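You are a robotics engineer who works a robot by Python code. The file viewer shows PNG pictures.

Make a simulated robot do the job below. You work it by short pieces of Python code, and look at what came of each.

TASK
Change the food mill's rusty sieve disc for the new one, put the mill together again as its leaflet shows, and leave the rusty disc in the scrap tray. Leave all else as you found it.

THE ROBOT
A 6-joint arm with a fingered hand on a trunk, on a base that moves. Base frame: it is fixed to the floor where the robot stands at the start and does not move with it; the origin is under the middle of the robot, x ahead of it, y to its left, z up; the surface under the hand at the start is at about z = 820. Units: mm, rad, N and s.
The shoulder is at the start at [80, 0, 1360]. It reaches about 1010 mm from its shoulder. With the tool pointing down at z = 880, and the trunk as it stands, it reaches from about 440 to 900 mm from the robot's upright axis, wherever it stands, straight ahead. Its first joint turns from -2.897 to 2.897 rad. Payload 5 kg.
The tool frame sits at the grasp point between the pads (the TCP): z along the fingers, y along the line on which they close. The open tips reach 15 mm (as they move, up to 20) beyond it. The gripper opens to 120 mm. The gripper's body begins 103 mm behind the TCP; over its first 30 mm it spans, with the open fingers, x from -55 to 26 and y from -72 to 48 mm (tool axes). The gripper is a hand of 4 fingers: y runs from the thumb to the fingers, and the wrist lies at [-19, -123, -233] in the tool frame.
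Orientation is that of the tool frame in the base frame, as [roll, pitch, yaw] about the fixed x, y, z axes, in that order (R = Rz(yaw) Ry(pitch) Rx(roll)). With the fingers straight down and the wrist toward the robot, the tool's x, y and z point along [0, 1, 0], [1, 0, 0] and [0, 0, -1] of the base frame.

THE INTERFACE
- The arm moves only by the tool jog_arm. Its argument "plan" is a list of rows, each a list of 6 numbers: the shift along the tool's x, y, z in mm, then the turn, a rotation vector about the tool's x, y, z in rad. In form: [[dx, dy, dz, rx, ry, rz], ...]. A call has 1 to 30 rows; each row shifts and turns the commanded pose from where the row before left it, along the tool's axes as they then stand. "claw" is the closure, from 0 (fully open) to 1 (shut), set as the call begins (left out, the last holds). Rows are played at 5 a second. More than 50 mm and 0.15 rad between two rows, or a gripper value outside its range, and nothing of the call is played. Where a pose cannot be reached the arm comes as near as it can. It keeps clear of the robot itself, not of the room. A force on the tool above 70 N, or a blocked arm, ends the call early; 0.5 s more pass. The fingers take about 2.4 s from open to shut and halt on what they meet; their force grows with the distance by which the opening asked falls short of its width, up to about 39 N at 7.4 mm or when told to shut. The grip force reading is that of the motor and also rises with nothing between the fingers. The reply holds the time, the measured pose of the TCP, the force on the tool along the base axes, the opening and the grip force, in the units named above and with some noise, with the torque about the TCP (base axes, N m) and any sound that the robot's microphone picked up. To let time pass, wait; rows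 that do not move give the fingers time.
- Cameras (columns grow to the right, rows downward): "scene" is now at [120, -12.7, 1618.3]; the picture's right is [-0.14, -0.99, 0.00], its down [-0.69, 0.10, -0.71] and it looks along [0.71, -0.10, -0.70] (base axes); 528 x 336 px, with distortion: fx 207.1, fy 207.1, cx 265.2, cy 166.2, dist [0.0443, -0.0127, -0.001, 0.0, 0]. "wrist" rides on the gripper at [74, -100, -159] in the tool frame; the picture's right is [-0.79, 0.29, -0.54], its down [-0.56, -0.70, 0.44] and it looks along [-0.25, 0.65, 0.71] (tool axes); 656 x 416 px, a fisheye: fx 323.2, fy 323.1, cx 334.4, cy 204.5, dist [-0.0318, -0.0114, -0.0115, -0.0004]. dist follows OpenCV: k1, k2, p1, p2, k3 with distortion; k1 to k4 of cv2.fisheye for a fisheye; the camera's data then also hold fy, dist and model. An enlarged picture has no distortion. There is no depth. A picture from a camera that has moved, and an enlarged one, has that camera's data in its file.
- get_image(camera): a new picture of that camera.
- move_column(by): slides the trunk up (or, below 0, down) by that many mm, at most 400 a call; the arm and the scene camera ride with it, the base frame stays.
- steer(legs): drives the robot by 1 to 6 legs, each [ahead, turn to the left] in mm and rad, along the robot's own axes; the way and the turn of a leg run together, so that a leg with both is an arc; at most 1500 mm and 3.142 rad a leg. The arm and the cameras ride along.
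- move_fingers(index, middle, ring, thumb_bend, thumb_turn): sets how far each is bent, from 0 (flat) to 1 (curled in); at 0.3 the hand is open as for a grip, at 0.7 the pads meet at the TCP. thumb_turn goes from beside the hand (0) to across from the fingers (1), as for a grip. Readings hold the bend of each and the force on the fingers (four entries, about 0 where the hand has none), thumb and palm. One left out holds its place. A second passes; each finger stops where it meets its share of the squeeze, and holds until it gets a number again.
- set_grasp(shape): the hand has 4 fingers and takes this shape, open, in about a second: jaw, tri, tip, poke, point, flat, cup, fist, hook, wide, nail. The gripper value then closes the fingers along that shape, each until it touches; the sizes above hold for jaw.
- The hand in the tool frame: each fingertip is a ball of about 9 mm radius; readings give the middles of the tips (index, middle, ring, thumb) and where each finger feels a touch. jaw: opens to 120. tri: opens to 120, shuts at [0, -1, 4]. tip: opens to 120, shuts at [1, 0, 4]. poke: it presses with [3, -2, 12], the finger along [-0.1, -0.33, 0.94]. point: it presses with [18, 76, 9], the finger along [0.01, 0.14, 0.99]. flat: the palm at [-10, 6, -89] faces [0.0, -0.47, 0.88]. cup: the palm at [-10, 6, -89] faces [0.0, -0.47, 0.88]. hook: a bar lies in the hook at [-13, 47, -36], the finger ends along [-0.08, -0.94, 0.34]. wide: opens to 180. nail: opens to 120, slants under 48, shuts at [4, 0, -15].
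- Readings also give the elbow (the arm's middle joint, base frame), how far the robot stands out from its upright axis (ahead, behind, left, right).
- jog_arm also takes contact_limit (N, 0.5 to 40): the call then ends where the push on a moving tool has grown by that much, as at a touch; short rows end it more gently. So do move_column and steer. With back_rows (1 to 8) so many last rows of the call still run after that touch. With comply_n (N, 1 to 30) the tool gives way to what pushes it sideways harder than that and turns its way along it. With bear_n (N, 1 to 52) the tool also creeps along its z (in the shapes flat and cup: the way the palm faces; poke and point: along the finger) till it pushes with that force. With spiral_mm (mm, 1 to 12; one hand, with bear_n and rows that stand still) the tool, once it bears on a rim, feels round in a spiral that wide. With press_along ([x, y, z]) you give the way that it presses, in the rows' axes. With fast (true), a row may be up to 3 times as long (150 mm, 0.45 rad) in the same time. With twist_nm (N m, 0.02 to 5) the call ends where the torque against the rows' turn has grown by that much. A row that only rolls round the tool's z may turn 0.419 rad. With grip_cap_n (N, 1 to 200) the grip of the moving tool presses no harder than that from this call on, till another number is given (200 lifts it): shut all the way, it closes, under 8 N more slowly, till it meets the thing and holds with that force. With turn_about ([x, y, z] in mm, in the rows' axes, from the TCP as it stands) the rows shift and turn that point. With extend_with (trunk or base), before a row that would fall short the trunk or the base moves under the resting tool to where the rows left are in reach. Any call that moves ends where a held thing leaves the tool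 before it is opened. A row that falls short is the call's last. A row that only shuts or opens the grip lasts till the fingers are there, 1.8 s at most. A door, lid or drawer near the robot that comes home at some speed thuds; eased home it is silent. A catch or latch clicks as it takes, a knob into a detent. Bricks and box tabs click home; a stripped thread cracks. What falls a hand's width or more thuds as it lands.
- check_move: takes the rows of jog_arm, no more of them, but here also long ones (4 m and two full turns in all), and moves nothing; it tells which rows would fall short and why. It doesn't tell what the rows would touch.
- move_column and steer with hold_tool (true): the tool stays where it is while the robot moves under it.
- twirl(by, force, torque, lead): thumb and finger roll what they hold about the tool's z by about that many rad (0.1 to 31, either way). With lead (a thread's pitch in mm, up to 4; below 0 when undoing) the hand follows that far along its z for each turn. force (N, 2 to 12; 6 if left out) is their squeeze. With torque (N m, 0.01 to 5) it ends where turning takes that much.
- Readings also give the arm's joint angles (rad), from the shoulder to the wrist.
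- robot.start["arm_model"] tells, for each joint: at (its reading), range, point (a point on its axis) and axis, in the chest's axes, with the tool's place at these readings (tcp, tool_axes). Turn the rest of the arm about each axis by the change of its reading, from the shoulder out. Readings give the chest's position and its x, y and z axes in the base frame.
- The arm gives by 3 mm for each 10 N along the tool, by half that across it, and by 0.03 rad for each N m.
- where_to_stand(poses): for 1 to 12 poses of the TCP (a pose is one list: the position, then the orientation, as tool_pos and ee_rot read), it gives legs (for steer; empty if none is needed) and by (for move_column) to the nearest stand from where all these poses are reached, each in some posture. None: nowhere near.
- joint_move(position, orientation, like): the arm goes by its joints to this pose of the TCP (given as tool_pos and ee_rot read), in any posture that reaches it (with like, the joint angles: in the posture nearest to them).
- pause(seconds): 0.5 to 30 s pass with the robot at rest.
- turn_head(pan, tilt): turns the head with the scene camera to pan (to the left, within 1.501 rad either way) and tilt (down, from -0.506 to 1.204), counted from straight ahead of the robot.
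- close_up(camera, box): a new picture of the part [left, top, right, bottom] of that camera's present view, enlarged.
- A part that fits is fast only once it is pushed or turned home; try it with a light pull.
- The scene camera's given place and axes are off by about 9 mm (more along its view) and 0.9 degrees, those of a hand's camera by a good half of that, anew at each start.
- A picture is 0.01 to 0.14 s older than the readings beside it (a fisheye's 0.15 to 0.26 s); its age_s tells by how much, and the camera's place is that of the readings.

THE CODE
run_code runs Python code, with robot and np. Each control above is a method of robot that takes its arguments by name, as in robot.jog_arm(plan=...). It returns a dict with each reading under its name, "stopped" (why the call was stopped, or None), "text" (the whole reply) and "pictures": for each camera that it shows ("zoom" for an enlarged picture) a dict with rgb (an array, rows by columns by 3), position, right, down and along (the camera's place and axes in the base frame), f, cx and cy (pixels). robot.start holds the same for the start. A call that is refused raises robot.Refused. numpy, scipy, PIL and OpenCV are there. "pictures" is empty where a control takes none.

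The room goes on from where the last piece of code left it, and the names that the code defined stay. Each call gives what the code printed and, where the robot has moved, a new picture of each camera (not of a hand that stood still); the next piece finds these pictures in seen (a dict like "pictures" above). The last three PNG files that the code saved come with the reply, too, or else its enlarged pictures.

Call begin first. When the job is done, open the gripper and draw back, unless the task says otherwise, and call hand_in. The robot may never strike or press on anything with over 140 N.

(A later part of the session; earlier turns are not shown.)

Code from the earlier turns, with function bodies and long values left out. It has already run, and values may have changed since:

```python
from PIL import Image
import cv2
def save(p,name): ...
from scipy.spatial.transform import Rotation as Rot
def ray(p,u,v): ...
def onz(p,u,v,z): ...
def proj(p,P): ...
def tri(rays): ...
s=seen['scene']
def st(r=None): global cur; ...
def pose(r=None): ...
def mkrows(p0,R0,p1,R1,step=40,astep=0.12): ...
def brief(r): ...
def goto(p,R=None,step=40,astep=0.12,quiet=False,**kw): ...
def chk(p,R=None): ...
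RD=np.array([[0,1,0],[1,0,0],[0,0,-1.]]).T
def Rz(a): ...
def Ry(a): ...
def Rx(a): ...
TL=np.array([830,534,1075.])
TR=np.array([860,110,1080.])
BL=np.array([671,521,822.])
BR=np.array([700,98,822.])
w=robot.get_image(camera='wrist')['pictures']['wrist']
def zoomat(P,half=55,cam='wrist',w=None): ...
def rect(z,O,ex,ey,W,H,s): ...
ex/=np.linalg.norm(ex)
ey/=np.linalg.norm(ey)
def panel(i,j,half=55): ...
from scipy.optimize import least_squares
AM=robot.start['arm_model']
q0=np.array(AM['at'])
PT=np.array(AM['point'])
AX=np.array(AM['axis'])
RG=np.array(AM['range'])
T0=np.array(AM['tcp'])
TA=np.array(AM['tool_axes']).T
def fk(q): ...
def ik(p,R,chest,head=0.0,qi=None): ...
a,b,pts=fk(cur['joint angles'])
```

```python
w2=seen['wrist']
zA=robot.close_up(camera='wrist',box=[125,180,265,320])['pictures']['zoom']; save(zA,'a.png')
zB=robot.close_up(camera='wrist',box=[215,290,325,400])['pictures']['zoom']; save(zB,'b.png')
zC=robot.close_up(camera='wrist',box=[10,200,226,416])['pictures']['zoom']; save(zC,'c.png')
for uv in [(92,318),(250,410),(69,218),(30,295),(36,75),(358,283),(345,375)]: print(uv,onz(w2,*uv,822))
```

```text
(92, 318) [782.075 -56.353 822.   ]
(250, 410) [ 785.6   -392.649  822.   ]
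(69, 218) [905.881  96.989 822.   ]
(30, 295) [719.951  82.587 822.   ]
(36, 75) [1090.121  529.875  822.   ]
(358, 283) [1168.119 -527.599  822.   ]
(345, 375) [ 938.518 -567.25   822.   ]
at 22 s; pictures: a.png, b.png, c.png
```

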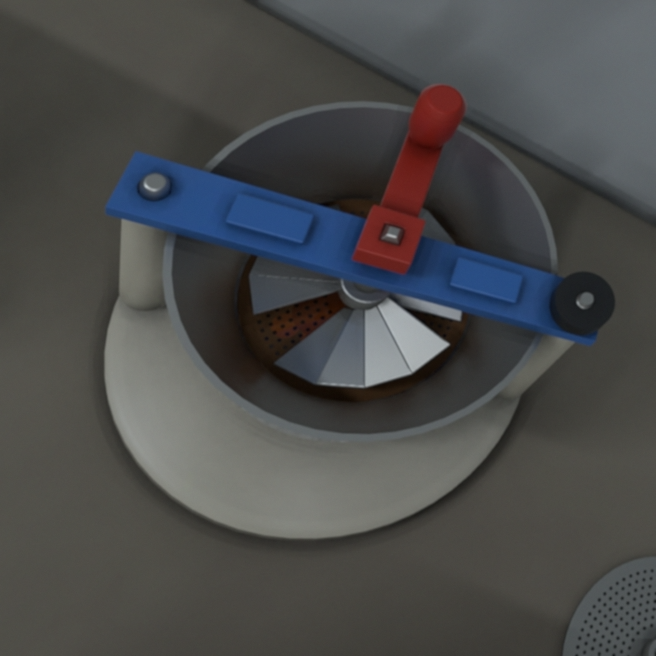

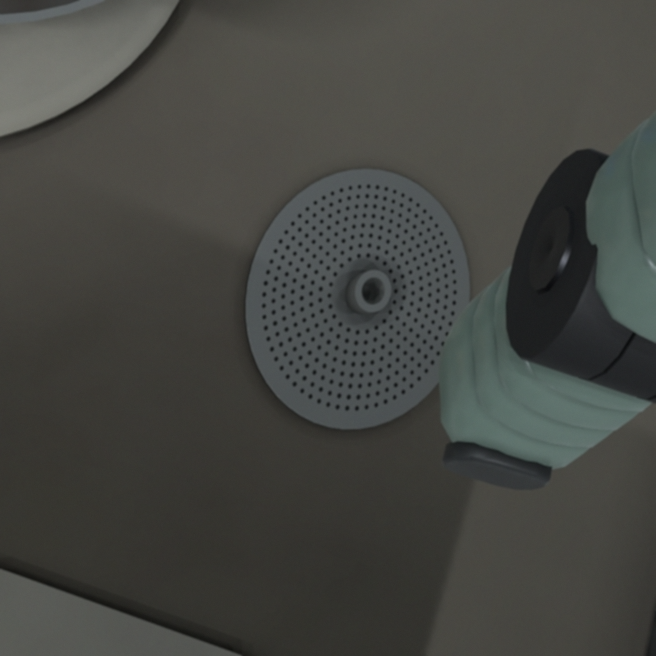

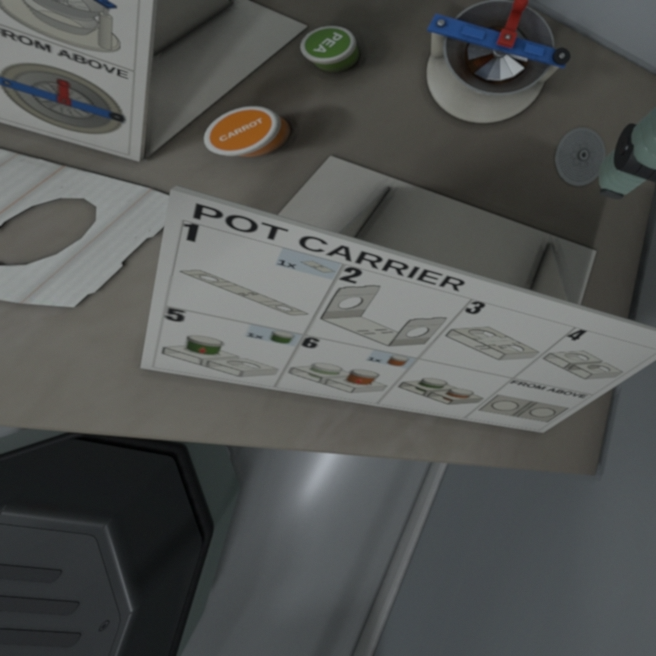

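```python
s0=robot.start['pictures']['scene']
for n,(a,b) in dict(trayFL=((228,275),(245,275)),trayFR=((277,262),(287,271)),shelfR=((331,252),(337,270)),tabFR=((374,209),(382,240))).items():
    P,e=tri([ray(s0,*a),ray(s,*b)]);print(n,P.round(0),np.round(e,1))
for z in (200,300,400): print(z,onz(zC,178,442,z),onz(zC,213,520,z),onz(zC,80,436,z))
print('edge',onz(zC,10,428,820),onz(zC,597,474,820))
def segd(p0,p1,q0_,q1,n=60):
    t=np.linspace(0,1,n)[:,None];A=p0+t*(p1-p0)
    d=q1-q0_;u=np.clip((A-q0_)@d/(d@d),0,1)[:,None]
    return np.linalg.norm(A-(q0_+u*d),axis=1).min()
pcTL=np.array([739,-48,1080.]);pcTR=np.array([750,-465,1084.]);pcBL=np.array([582,-53,820.]);pcBR=np.array([605,-475,820.])
EDGES=[(pcTL,pcTR),(pcTL,pcBL),(pcTR,pcBR),(TL,TR),(TR,BR)]
def clear(pts,p,R):
    el,wr=pts[3],pts[5]
    pal=np.array(p)+R@np.array([-19,-30,-110.])
    return [round(min(segd(a,b,*e) for e in EDGES)) for a,b in ((pts[1],el),(el,wr),(wr,pal))]
def best(p,R,bx,by,head=0.08,qmin=0.25):
    out=None
    for h in np.arange(1560,1250,-15):
        wr=np.array(p)+R@np.array([-19,-123,-233.])
        sh=np.array([bx,by,h])+Rz(head)@np.array([80,0,0])
        if np.linalg.norm(wr-sh)>750: continue
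        q,e,pts=ik(p,R,np.array([bx,by,h]),head,qi=[0,0.8,0,0.6,0,-0.8,0])
        if e>1 or q[3]<qmin: continue
        return h,clear(pts,p,R),q.round(2)
for bx,by in ((220,-150),(260,-150),(300,-150)):
    print('base',bx,by)
    for nm,p in (('disc',[929,-374,830]),('mill',[1003,-135,885]),('tray',[982,277,835])):
        for yaw in (-1.9,-1.57,-1.2,-0.8,0,0.8,1.57):
            print(nm,yaw,best(p,Rz(yaw)@RD,bx,by))
```

```text
trayFL [546. 130. 388.] [2.6 2.6]
trayFR [ 550. -136.  452.] [3.1 3.1]
shelfR [ 521. -405.  565.] [2.7 2.7]
tabFR [ 581. -573.  821.] [0.9 0.9]
200 [331.77  -84.323 200.   ] [ 261.457 -215.601  200.   ] [322.208  47.738 200.   ]
300 [368.013 -91.764 300.   ] [ 303.419 -212.363  300.   ] [359.228  29.554 300.   ]
400 [404.255 -99.206 400.   ] [ 345.381 -209.125  400.   ] [396.248  11.37  400.   ]
edge [550.351 -21.64  820.   ] [ 584.059 -580.511  820.   ]
base 220 -150
disc -1.9 (np.int64(1410), [147, 54, 204], array([ 0.24,  0.88,  0.  ,  0.46, -0.64, -1.48,  1.84]))
disc -1.57 (np.int64(1485), [198, 68, 166], array([ 0.25,  0.82,  0.  ,  0.34, -0.71, -1.14,  1.7 ]))
disc -1.2 (np.int64(1530), [226, 47, 123], array([ 0.29,  0.68,  0.  ,  0.47, -0.7 , -0.89,  1.37]))
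disc -0.8 (np.int64(1560), [253, 31, 86], array([ 0.37,  0.61,  0.  ,  0.5 , -0.55, -0.6 ,  0.89]))
disc 0 (np.int64(1545), [255, 16, 61], array([ 0.54,  0.63,  0.  ,  0.51,  0.49, -0.61, -0.79]))
disc 0.8 (np.int64(1425), [192, 23, 110], array([ 0.62,  0.83,  0.  ,  0.5 ,  0.67, -1.24, -1.53]))
disc 1.57 None
mill -1.9 None
mill -1.57 (np.int64(1395), [160, 111, 178], array([-0.11,  1.04,  0.  ,  0.34, -0.63, -1.53,  1.84]))
mill -1.2 (np.int64(1485), [204, 115, 164], array([-0.1 ,  0.87,  0.  ,  0.4 , -0.68, -1.22,  1.6 ]))
mill -0.8 (np.int64(1545), [236, 107, 168], array([-0.06,  0.74,  0.  ,  0.48, -0.66, -0.92,  1.27]))
mill 0 (np.int64(1560), [244, 87, 143], array([ 0.1 ,  0.61,  0.  ,  0.69,  0.02, -0.65, -0.03]))
mill 0.8 (np.int64(1500), [208, 106, 191], array([ 0.23,  0.81,  0.  ,  0.48,  0.63, -0.98, -1.22]))
mill 1.57 (np.int64(1275), [95, 69, 278], array([ 0.24,  1.19,  0.  ,  0.38,  0.64, -1.66, -1.7 ]))
tray -1.9 None
tray -1.57 None
tray -1.2 None
tray -0.8 None
tray 0 (np.int64(1365), [212, 6, 14], array([-0.54,  1.02,  0.  ,  0.32, -0.49, -0.85,  0.86]))
tray 0.8 (np.int64(1365), [173, 10, 56], array([-0.4 ,  1.03,  0.  ,  0.3 ,  0.29, -0.72, -0.48]))
tray 1.57 None
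base 260 -150
disc -1.9 (np.int64(1470), [155, 66, 204], array([ 0.25,  0.75,  0.  ,  0.52, -0.64, -1.43,  1.87]))
disc -1.57 (np.int64(1530), [198, 69, 166], array([ 0.27,  0.68,  0.  ,  0.47, -0.71, -1.13,  1.69]))
disc -1.2 (np.int64(1560), [224, 45, 123], array([ 0.31,  0.54,  0.  ,  0.63, -0.69, -0.9 ,  1.34]))
disc -0.8 (np.int64(1560), [244, 19, 86], array([ 0.39,  0.42,  0.  ,  0.83, -0.45, -0.72,  0.75]))
disc 0 (np.int64(1560), [248, 12, 61], array([ 0.57,  0.48,  0.  ,  0.73,  0.47, -0.68, -0.78]))
disc 0.8 (np.int64(1485), [199, 39, 110], array([ 0.65,  0.77,  0.  ,  0.45,  0.7 , -1.17, -1.64]))
disc 1.57 (np.int64(1320), [110, 42, 202], array([ 0.61,  1.06,  0.  ,  0.35,  0.56, -1.74, -2.09]))
mill -1.9 (np.int64(1380), [120, 100, 208], array([-0.11,  1.  ,  0.  ,  0.47, -0.56, -1.79,  2.06]))
mill -1.57 (np.int64(1470), [173, 123, 178], array([-0.12,  0.87,  0.  ,  0.45, -0.63, -1.49,  1.88]))
mill -1.2 (np.int64(1545), [219, 128, 164], array([-0.11,  0.76,  0.  ,  0.44, -0.7 , -1.17,  1.66]))
mill -0.8 (np.int64(1560), [219, 92, 168], array([-0.07,  0.56,  0.  ,  0.78, -0.61, -1.01,  1.19]))
mill 0 (np.int64(1560), [230, 73, 143], array([ 0.1 ,  0.45,  0.  ,  0.97,  0.02, -0.77, -0.03]))
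mill 0.8 (np.int64(1560), [226, 121, 191], array([ 0.24,  0.72,  0.  ,  0.48,  0.67, -0.91, -1.3 ]))
mill 1.57 (np.int64(1395), [130, 105, 278], array([ 0.25,  0.98,  0.  ,  0.45,  0.64, -1.56, -1.78]))
tray -1.9 None
tray -1.57 None
tray -1.2 None
tray -0.8 None
tray 0 (np.int64(1425), [208, 5, 14], array([-0.58,  0.89,  0.  ,  0.41, -0.52, -0.83,  0.92]))
tray 0.8 (np.int64(1425), [167, 11, 56], array([-0.43,  0.86,  0.  ,  0.46,  0.27, -0.72, -0.44]))
tray 1.57 None
base 300 -150
disc -1.9 (np.int64(1530), [177, 92, 204], array([ 0.27,  0.68,  0.  ,  0.46, -0.66, -1.31,  1.94]))
disc -1.57 (np.int64(1560), [195, 66, 166], array([ 0.28,  0.54,  0.  ,  0.63, -0.71, -1.14,  1.67]))
disc -1.2 (np.int64(1560), [215, 32, 123], array([ 0.33,  0.38,  0.  ,  0.9 , -0.63, -0.98,  1.23]))
disc -0.8 (np.int64(1560), [239, 13, 86], array([ 0.41,  0.29,  0.  ,  1.04, -0.4 , -0.78,  0.67]))
disc 0 (np.int64(1560), [238, 7, 61], array([ 0.61,  0.35,  0.  ,  0.95,  0.45, -0.77, -0.77]))
disc 0.8 (np.int64(1530), [204, 48, 110], array([ 0.69,  0.69,  0.  ,  0.44,  0.72, -1.13, -1.72]))
disc 1.57 (np.int64(1395), [121, 60, 202], array([ 0.64,  0.92,  0.  ,  0.41,  0.54, -1.69, -2.16]))
mill -1.9 (np.int64(1470), [163, 139, 208], array([-0.12,  0.88,  0.  ,  0.44, -0.55, -1.67,  2.15]))
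mill -1.57 (np.int64(1530), [189, 137, 178], array([-0.13,  0.75,  0.  ,  0.51, -0.63, -1.45,  1.93]))
mill -1.2 (np.int64(1560), [194, 107, 164], array([-0.12,  0.57,  0.  ,  0.75, -0.67, -1.28,  1.59]))
mill -0.8 (np.int64(1560), [205, 77, 168], array([-0.08,  0.41,  0.  ,  1.02, -0.58, -1.1 ,  1.14]))
mill 0 (np.int64(1560), [223, 64, 143], array([ 0.1 ,  0.32,  0.  ,  1.16,  0.02, -0.84, -0.03]))
mill 0.8 (np.int64(1560), [195, 94, 191], array([ 0.25,  0.52,  0.  ,  0.85,  0.61, -1.05, -1.19]))
mill 1.57 (np.int64(1485), [181, 150, 278], array([ 0.26,  0.89,  0.  ,  0.36,  0.64, -1.42, -1.9 ]))
tray -1.9 None
tray -1.57 None
tray -1.2 None
tray -0.8 (np.int64(1320), [207, 5, 41], array([-0.7 ,  1.07,  0.  ,  0.34, -0.65, -1.45,  1.67]))
tray 0 (np.int64(1470), [203, 5, 14], array([-0.62,  0.77,  0.  ,  0.5 , -0.55, -0.83,  0.99]))
tray 0.8 (np.int64(1485), [182, 17, 56], array([-0.46,  0.78,  0.  ,  0.43,  0.28, -0.6 , -0.44]))
tray 1.57 (np.int64(1350), [100, 32, 145], array([-0.37,  0.97,  0.  ,  0.47,  0.62, -1.2 , -1.29]))
at 22 s; pictures: none, as the robot has not moved
```

```python
w0=robot.start['pictures']['wrist']
sN=robot.get_image(camera='scene')['pictures']['scene']
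print(tri([ray(w0,81,209),ray(sN,132,274)]))
print(tri([ray(w0,297,337),ray(s,251,264),ray(s0,235,262)]))
goto([700,-150,1270],RD)
goto([520,-250,1150],Rz(-0.5)@RD@Rx(0.5)); print(cur['elbow'],cur['joint angles'])
```

```text
(array([467.281, 616.147, 757.642]), [21.420772742352813, 21.42077274235269])
(array([627.577,  94.643, 356.845]), [10.30349951969627, 3.467413997065849, 6.882244939062847])
t 24.0 pos [700.0, -148.9, 1270.3] rot [3.139, -0.004, 1.568] F [0.5, -0.3, 0.6] w 119.6 ff 0.2 stop None
t 25.2 pos [615.5, -197.1, 1212.8] rot [-2.908, -0.033, 1.328] F [-0.4, -0.2, 0.5] w 119.6 ff 0.2 stop None
[312.2, -108.2, 1237.8] [0.424, 0.579, 0.0, 1.836, 0.113, -2.012, -0.106]
at 25 s; pictures: scene, wrist
```

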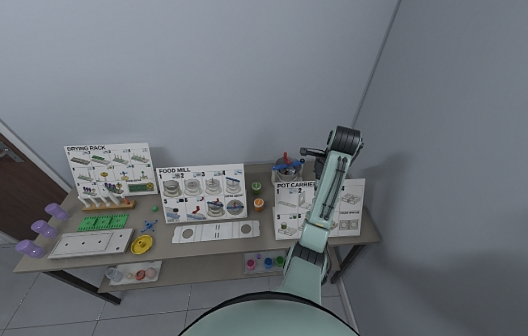

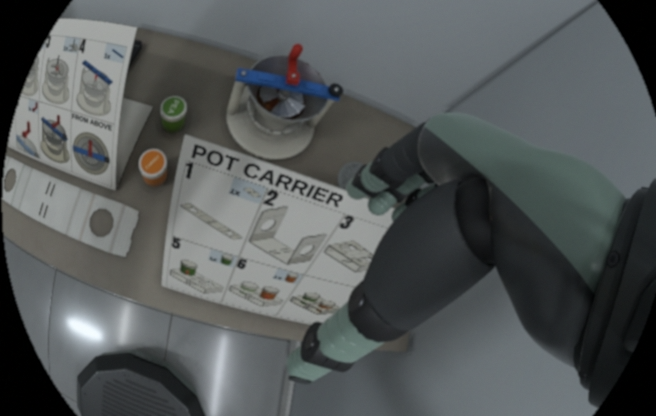

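```python
w3=seen['wrist']
zD=robot.close_up(camera='wrist',box=[70,280,206,416])['pictures']['zoom']; save(zD,'a.png')
zE=robot.close_up(camera='wrist',box=[220,35,350,165])['pictures']['zoom']; save(zE,'b.png')
for z in (100,200,300): print(z,onz(w3,100,355,z),onz(w3,140,353,z),onz(w3,180,378,z))
print(onz(w3,52,270,0),onz(w3,170,316,0))
for z in (300,350,400): print(z,onz(s,250,277,z),onz(s,337,270,z),onz(s0,240,277,z))
```

```text
100 [215.164 190.145 100.   ] [298.002  21.871 100.   ] [ 253.285 -155.673  100.   ]
200 [242.86  166.323 200.   ] [319.292  11.062 200.   ] [ 278.033 -152.751  200.   ]
300 [270.556 142.5   300.   ] [340.581   0.253 300.   ] [ 302.78 -149.83  300.  ]
[440.538 551.127   0.   ] [482.296 -59.349   0.   ]
300 [561.917 101.667 300.   ] [ 607.977 -487.905  300.   ] [554.159  73.684 300.   ]
350 [547.337  98.33  350.   ] [ 591.878 -471.795  350.   ] [537.693  70.408 350.   ]
400 [532.756  94.993 400.   ] [ 575.778 -455.684  400.   ] [521.226  67.131 400.   ]
at 25 s; pictures: a.png, b.png
```

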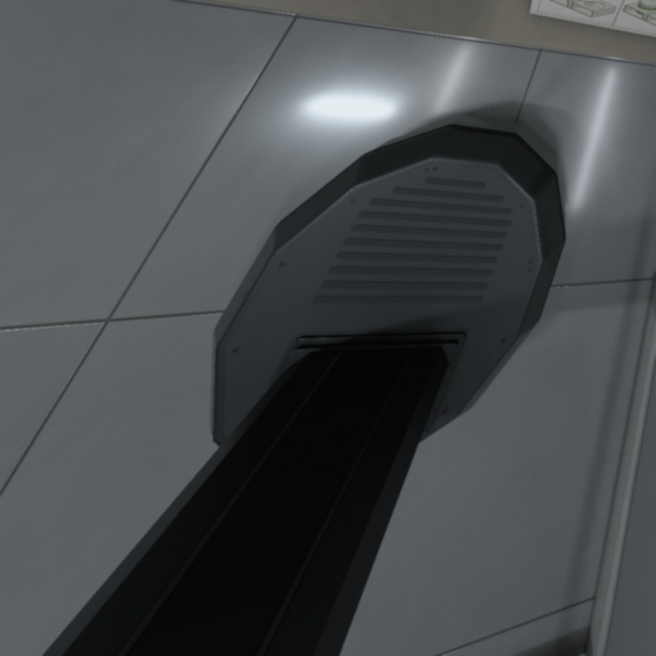

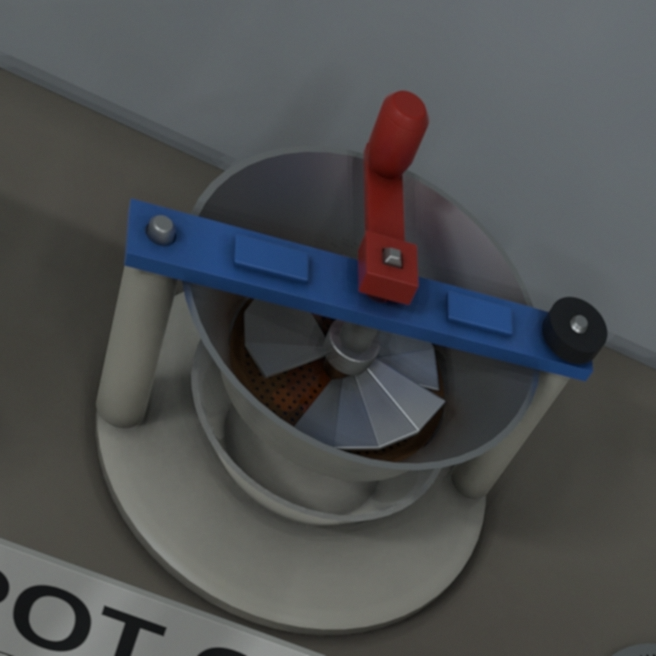

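```python
for z in (100,150,200,250,300,350):
    V=[onz(zD,*uv,z) for uv in [(452,125),(518,133),(557,172),(566,238),(362,157),(275,232),(215,336)]]
    print(z,[ (round(np.linalg.norm(v[:2]-[-2.8,4])),round(np.degrees(np.arctan2(v[1]-4,v[0]+2.8)))) for v in V])
    V=[onz(zD,*uv,z) for uv in [(436,157),(497,165),(535,200),(541,258),(356,187),(275,253),(222,345)]]
    print('   top',[ (round(np.linalg.norm(v[:2]-[-2.8,4])),round(np.degrees(np.arctan2(v[1]-4,v[0]+2.8)))) for v in V])
zS=robot.close_up(camera='scene',box=[20,230,170,330])['pictures']['zoom']; save(zS,'a.png')
zS2=robot.close_up(camera='scene',box=[300,225,400,305])['pictures']['zoom']; save(zS2,'b.png')
```

```text
100 [(287, 12), (300, -20), (313, -50), (326, -80), (283, 47), (287, 81), (304, 113)]
   top [(217, 16), (221, -22), (248, -57), (275, -88), (231, 54), (264, 87), (294, 116)]
150 [(297, 10), (311, -20), (319, -47), (323, -77), (285, 43), (276, 76), (280, 109)]
   top [(229, 13), (235, -21), (255, -54), (271, -83), (232, 49), (251, 82), (269, 113)]
200 [(307, 8), (322, -19), (326, -45), (321, -73), (288, 39), (267, 71), (258, 104)]
   top [(241, 11), (249, -21), (263, -50), (269, -78), (235, 44), (240, 77), (245, 108)]
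250 [(318, 7), (333, -18), (333, -43), (320, -69), (292, 35), (260, 65), (237, 99)]
   top [(254, 9), (263, -20), (272, -47), (268, -73), (240, 39), (232, 70), (224, 103)]
300 [(328, 5), (344, -18), (341, -41), (321, -65), (297, 32), (256, 60), (219, 93)]
   top [(267, 7), (277, -19), (281, -44), (270, -69), (247, 34), (227, 64), (204, 96)]
350 [(339, 4), (355, -18), (349, -38), (323, -61), (304, 28), (254, 54), (204, 85)]
   top [(281, 5), (291, -18), (292, -41), (273, -64), (255, 30), (224, 57), (189, 88)]
at 25 s; pictures: a.png, b.png
```

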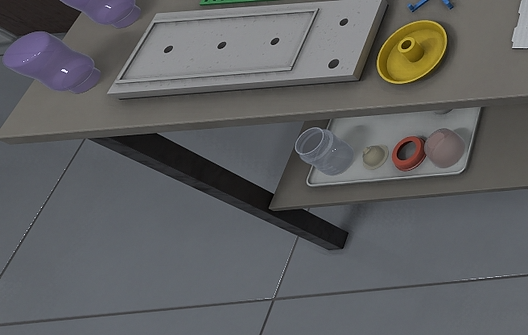

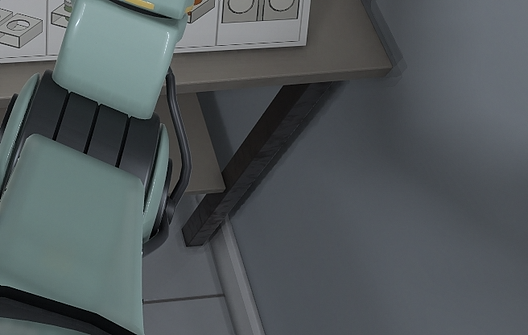

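```python
F=onz(zS,342,251,0);print(F)
for z in (0,200,250,300,350,800): print(z,proj(zS,[F[0],F[1],z]),onz(zS,270,208,z))
F=onz(zS2,188,246,0);print(F)
for z in (0,200,250,300,350,800): print(z,proj(zS2,[F[0],F[1],z]),onz(zS2,225,190,z))
```

```text
[ 472.433 1060.485    0.   ]
0 [[341.988 251.029]] [ 555.561 1263.762    0.   ]
200 [[292.523 228.068]] [ 507.597 1124.577  200.   ]
250 [[278.537 221.576]] [ 495.606 1089.78   250.   ]
300 [[263.799 214.735]] [ 483.615 1054.984  300.   ]
350 [[248.245 207.515]] [ 471.624 1020.188  350.   ]
800 [[ 56.748 118.627]] [363.707 707.021 800.   ]
[ 605.82  -518.673   -0.   ]
0 [[188.094 245.986]] [ 704.103 -612.08     0.   ]
200 [[214.788 211.191]] [ 639.779 -544.652  200.   ]
250 [[222.281 201.425]] [ 623.698 -527.795  250.   ]
300 [[230.15  191.168]] [ 607.616 -510.938  300.   ]
350 [[238.426 180.381]] [ 591.535 -494.081  350.   ]
800 [[337.948  50.662]] [ 446.805 -342.367  800.   ]
at 25 s; pictures: none, as the robot has not moved
```

```python
def best2(p,bx,by,yaws,head=0.08,qmin=0.35,tilts=(0,)):
    out=[]
    for yaw in yaws:
      for tl in tilts:
        b=best(p,Rz(yaw)@RD@Rx(tl),bx,by,head,qmin)
        if b: out.append((min(b[1]),yaw,tl,int(b[0]),b[2][3]))
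    return sorted(out,reverse=True)[:2]
for bx in (270,310):
  for by in (-150,-50,50):
    print(bx,by,'disc',best2([929,-374,830],bx,by,(-2.2,-1.9,-1.57,-1.3)),'tray',best2([982,277,840],bx,by,(1.0,1.3,1.57,1.9)))
    print('     mill',best2([1003,-135,885],bx,by,(0.18,)),best2([1003,-135,885],bx,by,(-1.0,-1.4)))
```

```text
270 -150 disc [(89, -2.2, 0, 1440, np.float64(0.36)), (77, -1.57, 0, 1545, np.float64(0.43))] tray [(30, 1.57, 0, 1290, np.float64(0.37)), (25, 1.3, 0, 1365, np.float64(0.45))]
     mill [(73, 0.18, 0, 1560, np.float64(0.99))] [(122, -1.4, 0, 1515, np.float64(0.53)), (104, -1.0, 0, 1560, np.float64(0.7))]
270 -50 disc [(78, -1.57, 0, 1515, np.float64(0.36)), (75, -1.9, 0, 1455, np.float64(0.42))] tray [(39, 1.57, 0, 1380, np.float64(0.41)), (36, 1.3, 0, 1440, np.float64(0.45))]
     mill [(79, 0.18, 0, 1560, np.float64(0.9))] [(144, -1.4, 0, 1545, np.float64(0.39)), (98, -1.0, 0, 1560, np.float64(0.77))]
270 50 disc [(54, -1.3, 0, 1485, np.float64(0.43)), (53, -1.9, 0, 1380, np.float64(0.45))] tray [(47, 1.57, 0, 1425, np.float64(0.41)), (38, 1.9, 0, 1335, np.float64(0.42))]
     mill [(95, 0.18, 0, 1560, np.float64(0.65))] [(137, -1.4, 0, 1530, np.float64(0.51)), (108, -1.0, 0, 1560, np.float64(0.7))]
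310 -150 disc [(109, -2.2, 0, 1500, np.float64(0.37)), (101, -1.9, 0, 1545, np.float64(0.41))] tray [(43, 1.57, 0, 1380, np.float64(0.43)), (39, 1.3, 0, 1440, np.float64(0.43))]
     mill [(64, 0.18, 0, 1560, np.float64(1.18))] [(127, -1.4, 0, 1560, np.float64(0.63)), (85, -1.0, 0, 1560, np.float64(0.97))]
310 -50 disc [(90, -2.2, 0, 1455, np.float64(0.43)), (89, -1.57, 0, 1560, np.float64(0.37))] tray [(56, 1.57, 0, 1455, np.float64(0.39)), (46, 1.3, 0, 1500, np.float64(0.46))]
     mill [(69, 0.18, 0, 1560, np.float64(1.11))] [(117, -1.4, 0, 1560, np.float64(0.74)), (82, -1.0, 0, 1560, np.float64(1.02))]
310 50 disc [(73, -1.57, 0, 1500, np.float64(0.45)), (70, -2.2, 0, 1380, np.float64(0.42))] tray [(64, 1.9, 0, 1425, np.float64(0.39)), (55, 1.57, 0, 1485, np.float64(0.48))]
     mill [(80, 0.18, 0, 1560, np.float64(0.92))] [(130, -1.4, 0, 1560, np.float64(0.71)), (92, -1.0, 0, 1560, np.float64(0.97))]
at 25 s; pictures: none, as the robot has not moved
```

```python
def goto(p,R=None,step=40,astep=0.12,quiet=False,**kw):
    p0,R0=pose()
    R=R0 if R is None else R
    p=np.array(p,float)
    rows=mkrows(p0,R0,p,R,step,astep)
    while rows:
        r=st(robot.jog_arm(plan=rows[:30],**kw)); rows=rows[30:]
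        if r['stopped']: break
    e=np.linalg.norm(pose()[0]-p)
    if not quiet or r['stopped'] or e>4: brief(r)
    if e>4 and not r['stopped']: print('  SHORT by',round(e,1),[l for l in r['text'].split('\n') if 'short' in l or 'reach' in l])
    return r
goto([630,0,1240],RD)
r=st(robot.steer(legs=[[0,-0.245],[295,0],[0,0.32]])); print(r['text'])
```

```text
t 27.2 pos [628.0, -1.5, 1240.2] rot [3.138, 0.005, 1.577] F [0.2, 0.5, 0.2] w 119.6 ff 0.0 stop None
clock: 31.9
tool_pos: [914.7, -26.6, 1237.6]
ee_rot: [3.139, 0.006, 1.651]
force: [0.7, -0.1, -0.4]
moment: [0.0, -0.02, 0.0]
width: 119.6
finger_force: 0.0
shape: jaw
bend: [0.3, 0.3, 0.3, 0.3, 0.97]
finger forces: [0.1, 0.0, 0.0, 0.0, 0.0, 0.1]
fingertips: [[8.2, 68.2, 3.8], [-13.6, 69.3, 4.7], [-36.3, 70.5, 0.6], [-0.8, -70.2, 2.5]]
joint angles: [0.049, 0.44, 0.0, 2.126, 0.031, -1.918, -0.037]
elbow: [573.6, -60.6, 1207.3]
trunk travel left (down, up): [-838.0, 2.0]
robot x, y, heading: [285.1, -75.3, 0.071]
stands out: [721.0, 296.0, 338.0, 338.0]
chest position: [286.7, -72.2, 1559.4]
chest axes: [[0.9972, 0.0743, -0.0003], [-0.0743, 0.9972, -0.0003], [0.0003, 0.0004, 1.0]]
head pan, tilt: [0.0, 0.799]
at 32 s; pictures: scene, wrist
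```

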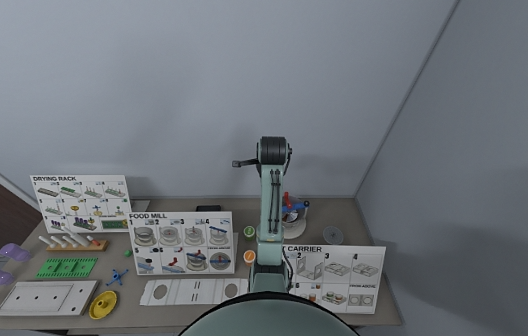

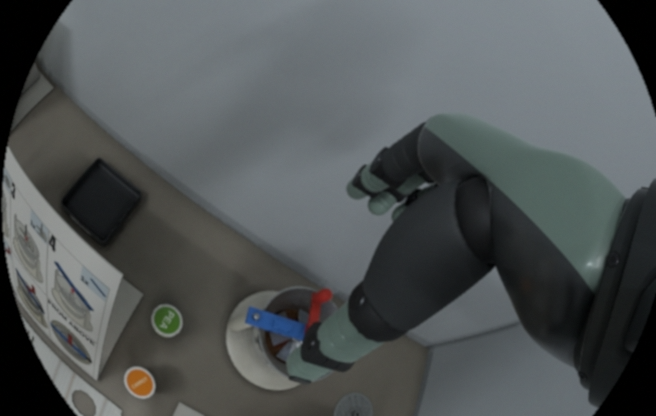

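```python
def chest():
    ax=np.array(cur['chest axes']);return np.array(cur['chest position'],float),np.arctan2(ax[0][1],ax[0][0])
def wallgap(P): 
    P=np.atleast_2d(P); return min((1112-0.076*P[:,1]-P[:,0]).min(),(P[:,1]+590).min())
def sim(p,R,p0=None,R0=None,n=8,dz=0,show=True):
    if p0 is None: p0,R0=pose()
    c,h=chest();c=c+[0,0,dz];q=np.array(cur['joint angles']);rv=Rot.from_matrix(R0.T@R).as_rotvec();worst=[999]*3;wg=999;em=0
    for t in np.linspace(0,1,n+1)[1:]:
        pp=p0+t*(np.array(p)-p0);RR=R0@Rot.from_rotvec(rv*t).as_matrix()
        q,e,pts=ik(pp,RR,c,h,qi=q);em=max(em,e)
        worst=np.minimum(worst,clear(pts,pp,RR))
        cam=pp+RR@np.array([74,-100,-159.])
        wg=min(wg,wallgap([cam,pts[5],pp+RR@np.array([0,60,0.])]))
        worst[2]=min(worst[2],round(min(segd(cam,cam+1e-3,*e_) for e_ in EDGES)))
    if show: print('clear up/fore/hand',worst,'wall',round(wg),'ikerr',round(em,1),'q',q.round(2),'elbow',pts[3].round(0))
    return worst,wg,em,q
def safego(p,R=None,minc=58,**kw):
    R=pose()[1] if R is None else R
    w,wg,em,q=sim(p,R,show=False)
    if min(w)<minc or wg<45 or em>2:
        sim(p,R); raise RuntimeError('unsafe move')
    return goto(p,R,**kw)
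def Y(yaw,tilt=0,roll=0): return Rz(yaw)@RD@Rx(tilt)@Ry(roll)
r=st(robot.set_grasp(shape='tip'));print(r['fingertips'],r['width'],r['bend'])
safego([960,-230,1130],Y(0.08))
for i in range(4):
    r=robot.pause(seconds=0.5);w=robot.get_image(camera='wrist')['pictures']['wrist'];print(r['tool_pos'],r['ee_rot'],w['position'],w['along'].round(4).tolist())
```

```text
[[0.8, 68.2, 2.6], [-12.0, -4.8, -53.9], [-33.3, -8.0, -60.2], [-0.8, -70.2, 2.5]] 113.1 [0.31, 0.92, 0.93, 0.3, 0.97]
t 34.9 pos [958.5, -229.6, 1130.1] rot [-3.139, -0.003, 1.655] F [0.0, 0.4, 0.3] w 113.1 ff 0.0 stop None
[960.3, -227.5, 1129.9] [-3.139, -0.001, 1.655] [ 854.4 -161.6 1289. ] [0.6692, -0.1958, -0.7168]
[960.3, -227.7, 1129.7] [-3.139, -0.001, 1.655] [ 854.4 -162.  1288.9] [0.6691, -0.1956, -0.717]
[960.4, -227.8, 1129.8] [-3.139, -0.001, 1.655] [ 854.4 -161.9 1289. ] [0.6691, -0.1956, -0.717]
[960.3, -227.8, 1129.8] [-3.139, -0.001, 1.655] [ 854.4 -161.9 1289. ] [0.6691, -0.1956, -0.717]
at 38 s; pictures: scene, wrist
```

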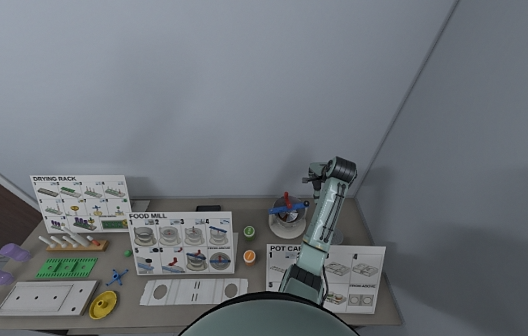

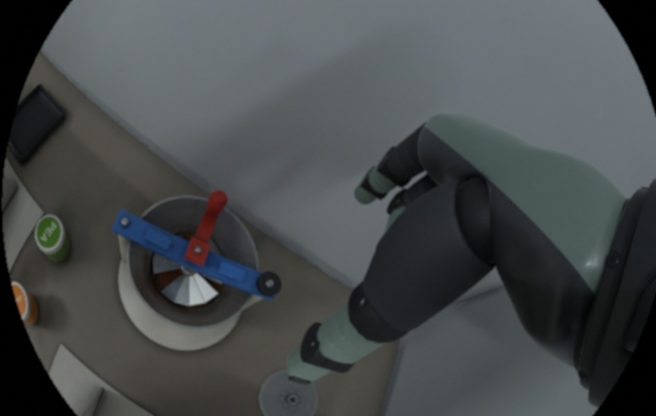

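```python
VIEWS=[]
def zoomP(w,P,rad,cam='wrist',minh=55):
    P=np.array(P,float)
    u,v=proj(w,P)[0];H,W=w['rgb'].shape[:2]
    if not(0<u<W and 0<v<H): return None
    half=max(minh,rad/np.linalg.norm(P-w['position'])*w['f'])
    half=min(half,H/2-1)
    u=min(max(u,half),W-half); v=min(max(v,half),H-half)
    return robot.close_up(camera=cam,box=[int(u-half),int(v-half),int(u+half),int(v+half)])['pictures']['zoom']
def snap(targets,t=1.0):
    r=st(robot.pause(seconds=t));p,R=pose(r)
    w=robot.get_image(camera='wrist')['pictures']['wrist']
    V=dict(p=p,R=R,w=w)
    for k,(P,rad) in targets.items():
        z=zoomP(w,P,rad)
        if z is not None: z['R']=R;z['p']=p;V[k]=z
    w['R']=R;w['p']=p
    VIEWS.append(V);return V
TG=dict(mill=([1002,-135,935],115),disc=([929,-374,825],65),pea=([878,55,865],45))
def mosaic(ims,name,cols=3,size=520):
    ims=[cv2.resize(np.asarray(i['rgb'] if isinstance(i,dict) else i).astype(np.uint8),(size,size),interpolation=cv2.INTER_AREA) for i in ims]
    while len(ims)%cols: ims.append(np.zeros_like(ims[0]))
    Image.fromarray(np.vstack([np.hstack(ims[i:i+cols]) for i in range(0,len(ims),cols)])).save(name)
snap(TG)
for p,R in [([900,-170,1080],Y(0.08)),([900,-200,1100],Y(-0.7)),([880,-130,1100],Y(-1.5)),([880,-60,1120],Y(-1.9)),([960,-100,1100],Y(-0.5)),([1010,-220,1090],Y(0.7)),([1000,-150,1100],Y(1.2))]:
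    try:
        safego(p,R);snap(TG)
    except RuntimeError as e: print(p,e)
mosaic([V['mill'] for V in VIEWS if 'mill' in V],'a.png',4,420)
mosaic([V['w'] for V in VIEWS],'b.png',4,420)
```

```text
t 42.8 pos [900.5, -170.3, 1080.1] rot [3.14, 0.002, 1.646] F [0.3, 0.6, -0.6] w 113.1 ff 0.0 stop None
t 46.6 pos [900.9, -200.9, 1100.2] rot [3.136, 0.0, 0.869] F [0.2, -0.7, -0.7] w 113.1 ff 0.0 stop None
clear up/fore/hand [227 183 175] wall 167 ikerr 3.0 q [-0.04  0.35  0.    1.76 -0.73 -2.01  1.26] elbow [ 540.  -46. 1190.]
[880, -130, 1100] unsafe move
clear up/fore/hand [224 188 179] wall 129 ikerr 68.7 q [-0.18  0.35  0.    1.71 -0.77 -2.01  1.7 ] elbow [ 536.  -22. 1190.]
[880, -60, 1120] unsafe move
t 50.6 pos [959.0, -97.8, 1099.4] rot [3.139, 0.004, 1.071] F [0.9, 0.7, -0.2] w 113.1 ff 0.0 stop None
t 55.1 pos [1010.8, -220.6, 1089.9] rot [3.136, -0.005, 2.274] F [-0.2, 0.2, -0.3] w 113.1 ff 0.0 stop None
t 58.4 pos [1001.2, -151.7, 1100.2] rot [-3.133, 0.006, 2.767] F [0.3, -0.7, 0.1] w 113.1 ff 0.0 stop None
at 60 s; pictures: scene, wrist, a.png, b.png
```

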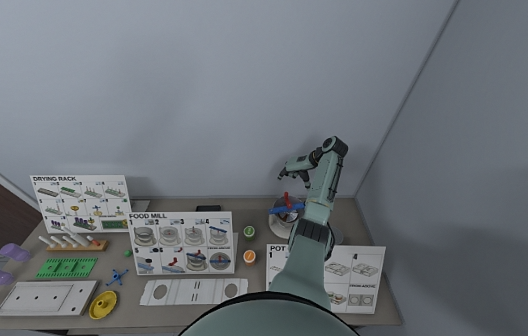

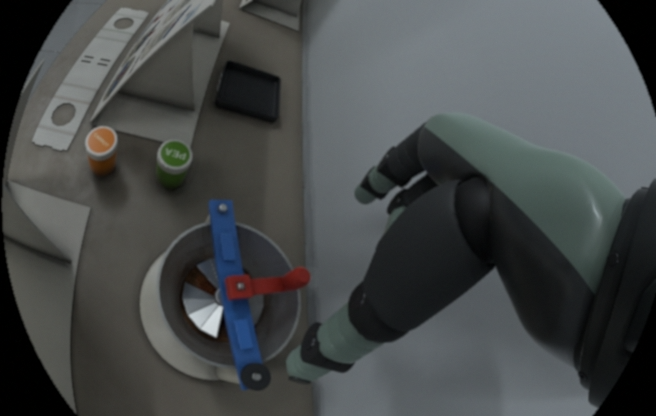

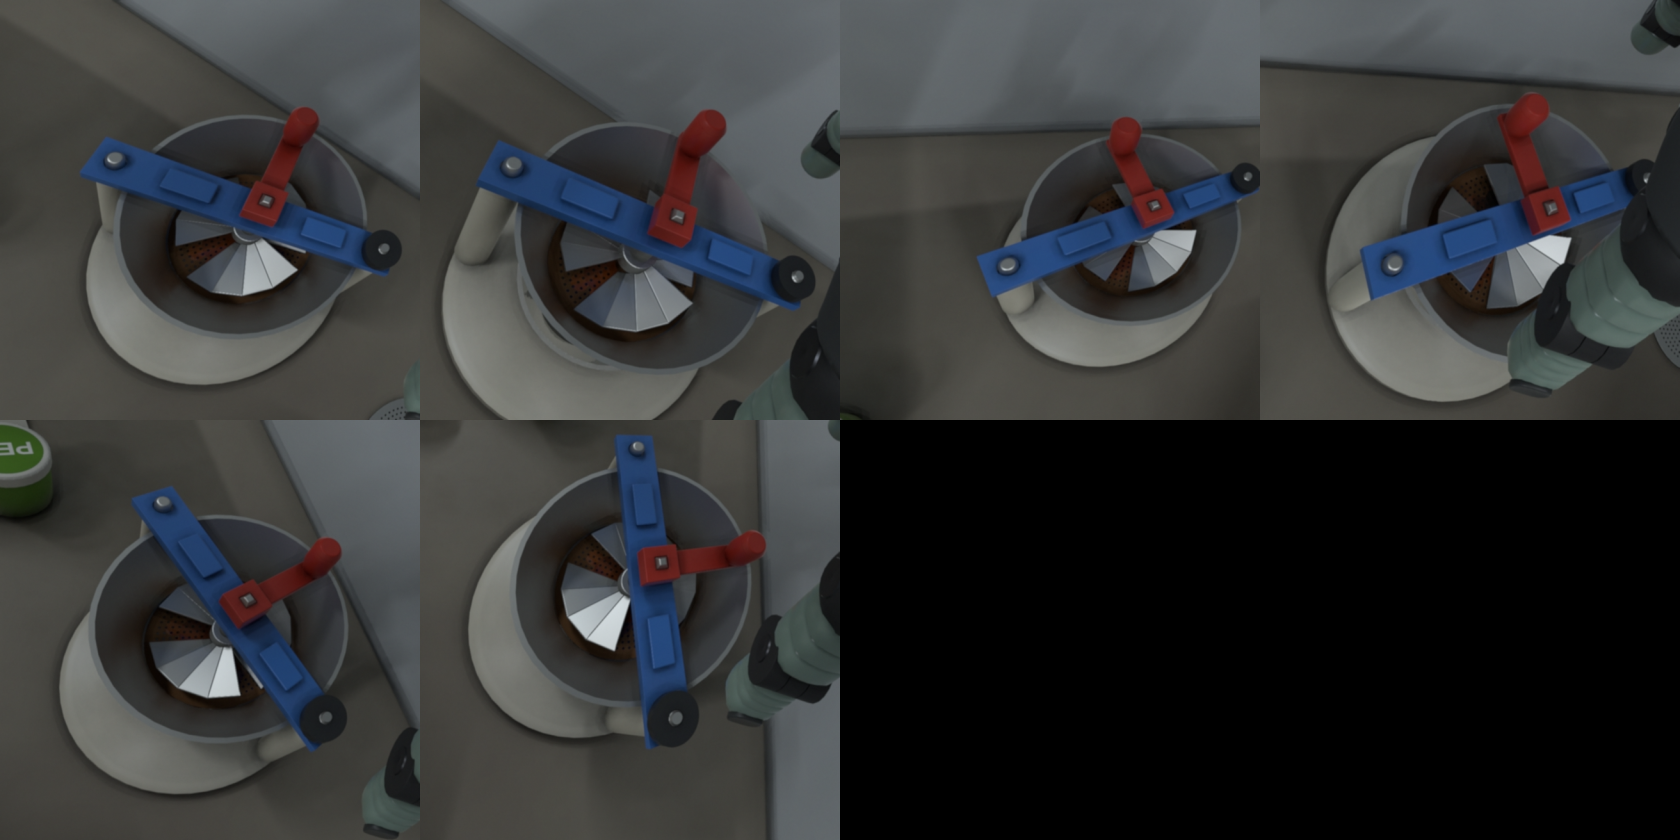

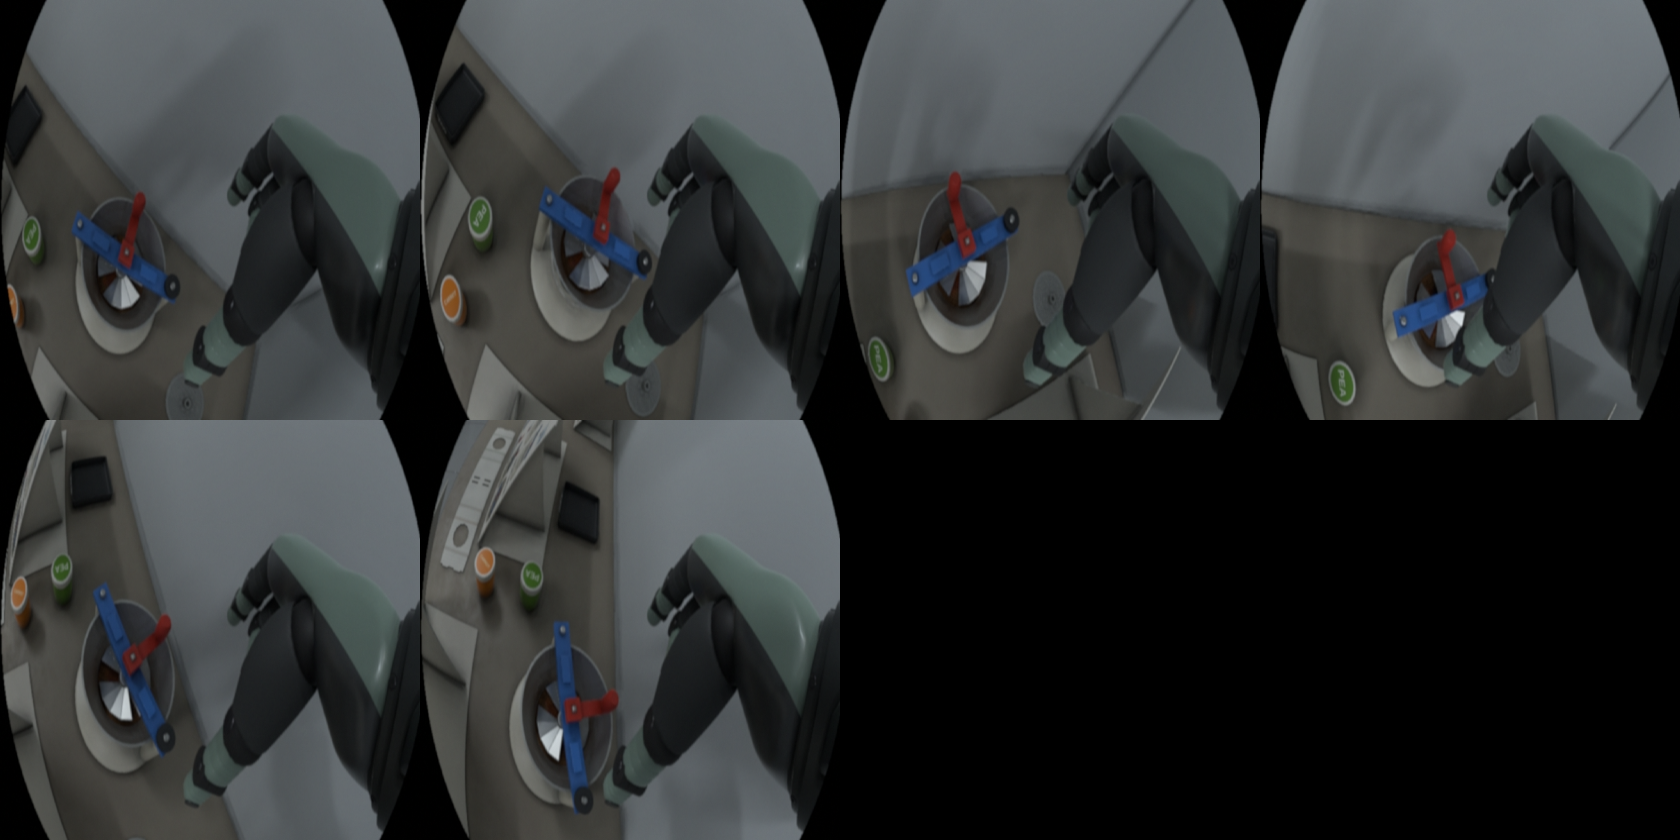

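```python
CAL=np.zeros(6)
def fix(z,c=None):
    c=CAL if c is None else c
    R=z['R'];D=R@Rot.from_rotvec(c[3:]).as_matrix()@R.T
    o=dict(z);o['position']=np.array(z['position'])+R@c[:3]
    for k in('right','down','along'):o[k]=D@np.array(z[k])
    return o
k=656/420
ini=dict(pin=[(115,159),(93,165),(168,264),(134,264),(163,83),(218,28)],shaft=[(266,201),(258,216),(314,205),(291,208),(248,180),(241,142)],stud=[(384,248),(377,276),(408,176),(388,178),(325,298),(255,298)])
OBS=[]
for n,l in ini.items():
    for i,uv in enumerate(l): OBS.append([n,VIEWS[i]['mill'],np.array(uv)*k])
def ba(OBS,free=True,show=True):
    names=sorted(set(o[0] for o in OBS))
    X=[tri([ray(fix(o[1]),*o[2]) for o in OBS if o[0]==n])[0] for n in names]
    def f(x):
        c=x[:6] if free else CAL;res=[]
        for n,z,uv in OBS:
            P=x[6+3*names.index(n):][:3];zz=fix(z,c)
            res+=list((proj(zz,P)[0]-uv)/zz['f']*np.linalg.norm(P-zz['position']))
        return np.r_[res,x[:3]/5*0.3,x[3:6]/0.009*0.3]
    s=least_squares(f,np.r_[CAL,np.ravel(X)],x_scale=np.r_[1,1,1,.003,.003,.003,np.ones(3*len(names))],loss='soft_l1',f_scale=0.5)
    pts={n:s.x[6+3*i:9+3*i] for i,n in enumerate(names)}
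    if show:
        print('cal',s.x[:3],s.x[3:6].round(4).tolist(),'rms',np.sqrt(np.mean(s.fun[:-6]**2)).round(3))
        for n in names: print(n,pts[n].round(1))
    return s.x[:6],pts,s
_=ba(OBS,False)
CAL,PTS,s_=ba(OBS)
def top(z,P,half=20,s=8,raw=False):
    # top view: up = +x, left = +y
    z=z if raw else fix(z)
    return rect(z,np.array(P,float)+[half,half,0],np.array([0,-1,0.]),np.array([-1,0,0.]),2*half,2*half,s)
ims=[top(VIEWS[i]['mill'],PTS[n],17,8) for n in ini for i in range(6)]
mosaic(ims,'a.png',6,272)
ims=[top(V['pea'],[878,55,880],40,4) for V in VIEWS if 'pea' in V]+[top(V['disc'],[929,-374,823],60,3) for V in VIEWS if 'disc' in V]
mosaic(ims,'b.png',6,272)
```

```text
cal [0. 0. 0.] [0.0, 0.0, 0.0] rms 2.954
pin [949.9 -62.6 970.2]
shaft [ 972.3 -143.1  987.6]
stud [ 994. -223.  981.]
cal [ 6.445 -5.861  7.637] [0.0073, -0.0108, -0.0088] rms 0.547
pin [945.5 -58.1 950.3]
shaft [ 969.9 -141.2  968.3]
stud [ 993.3 -224.6  961.6]
at 60 s; pictures: a.png, b.png
```

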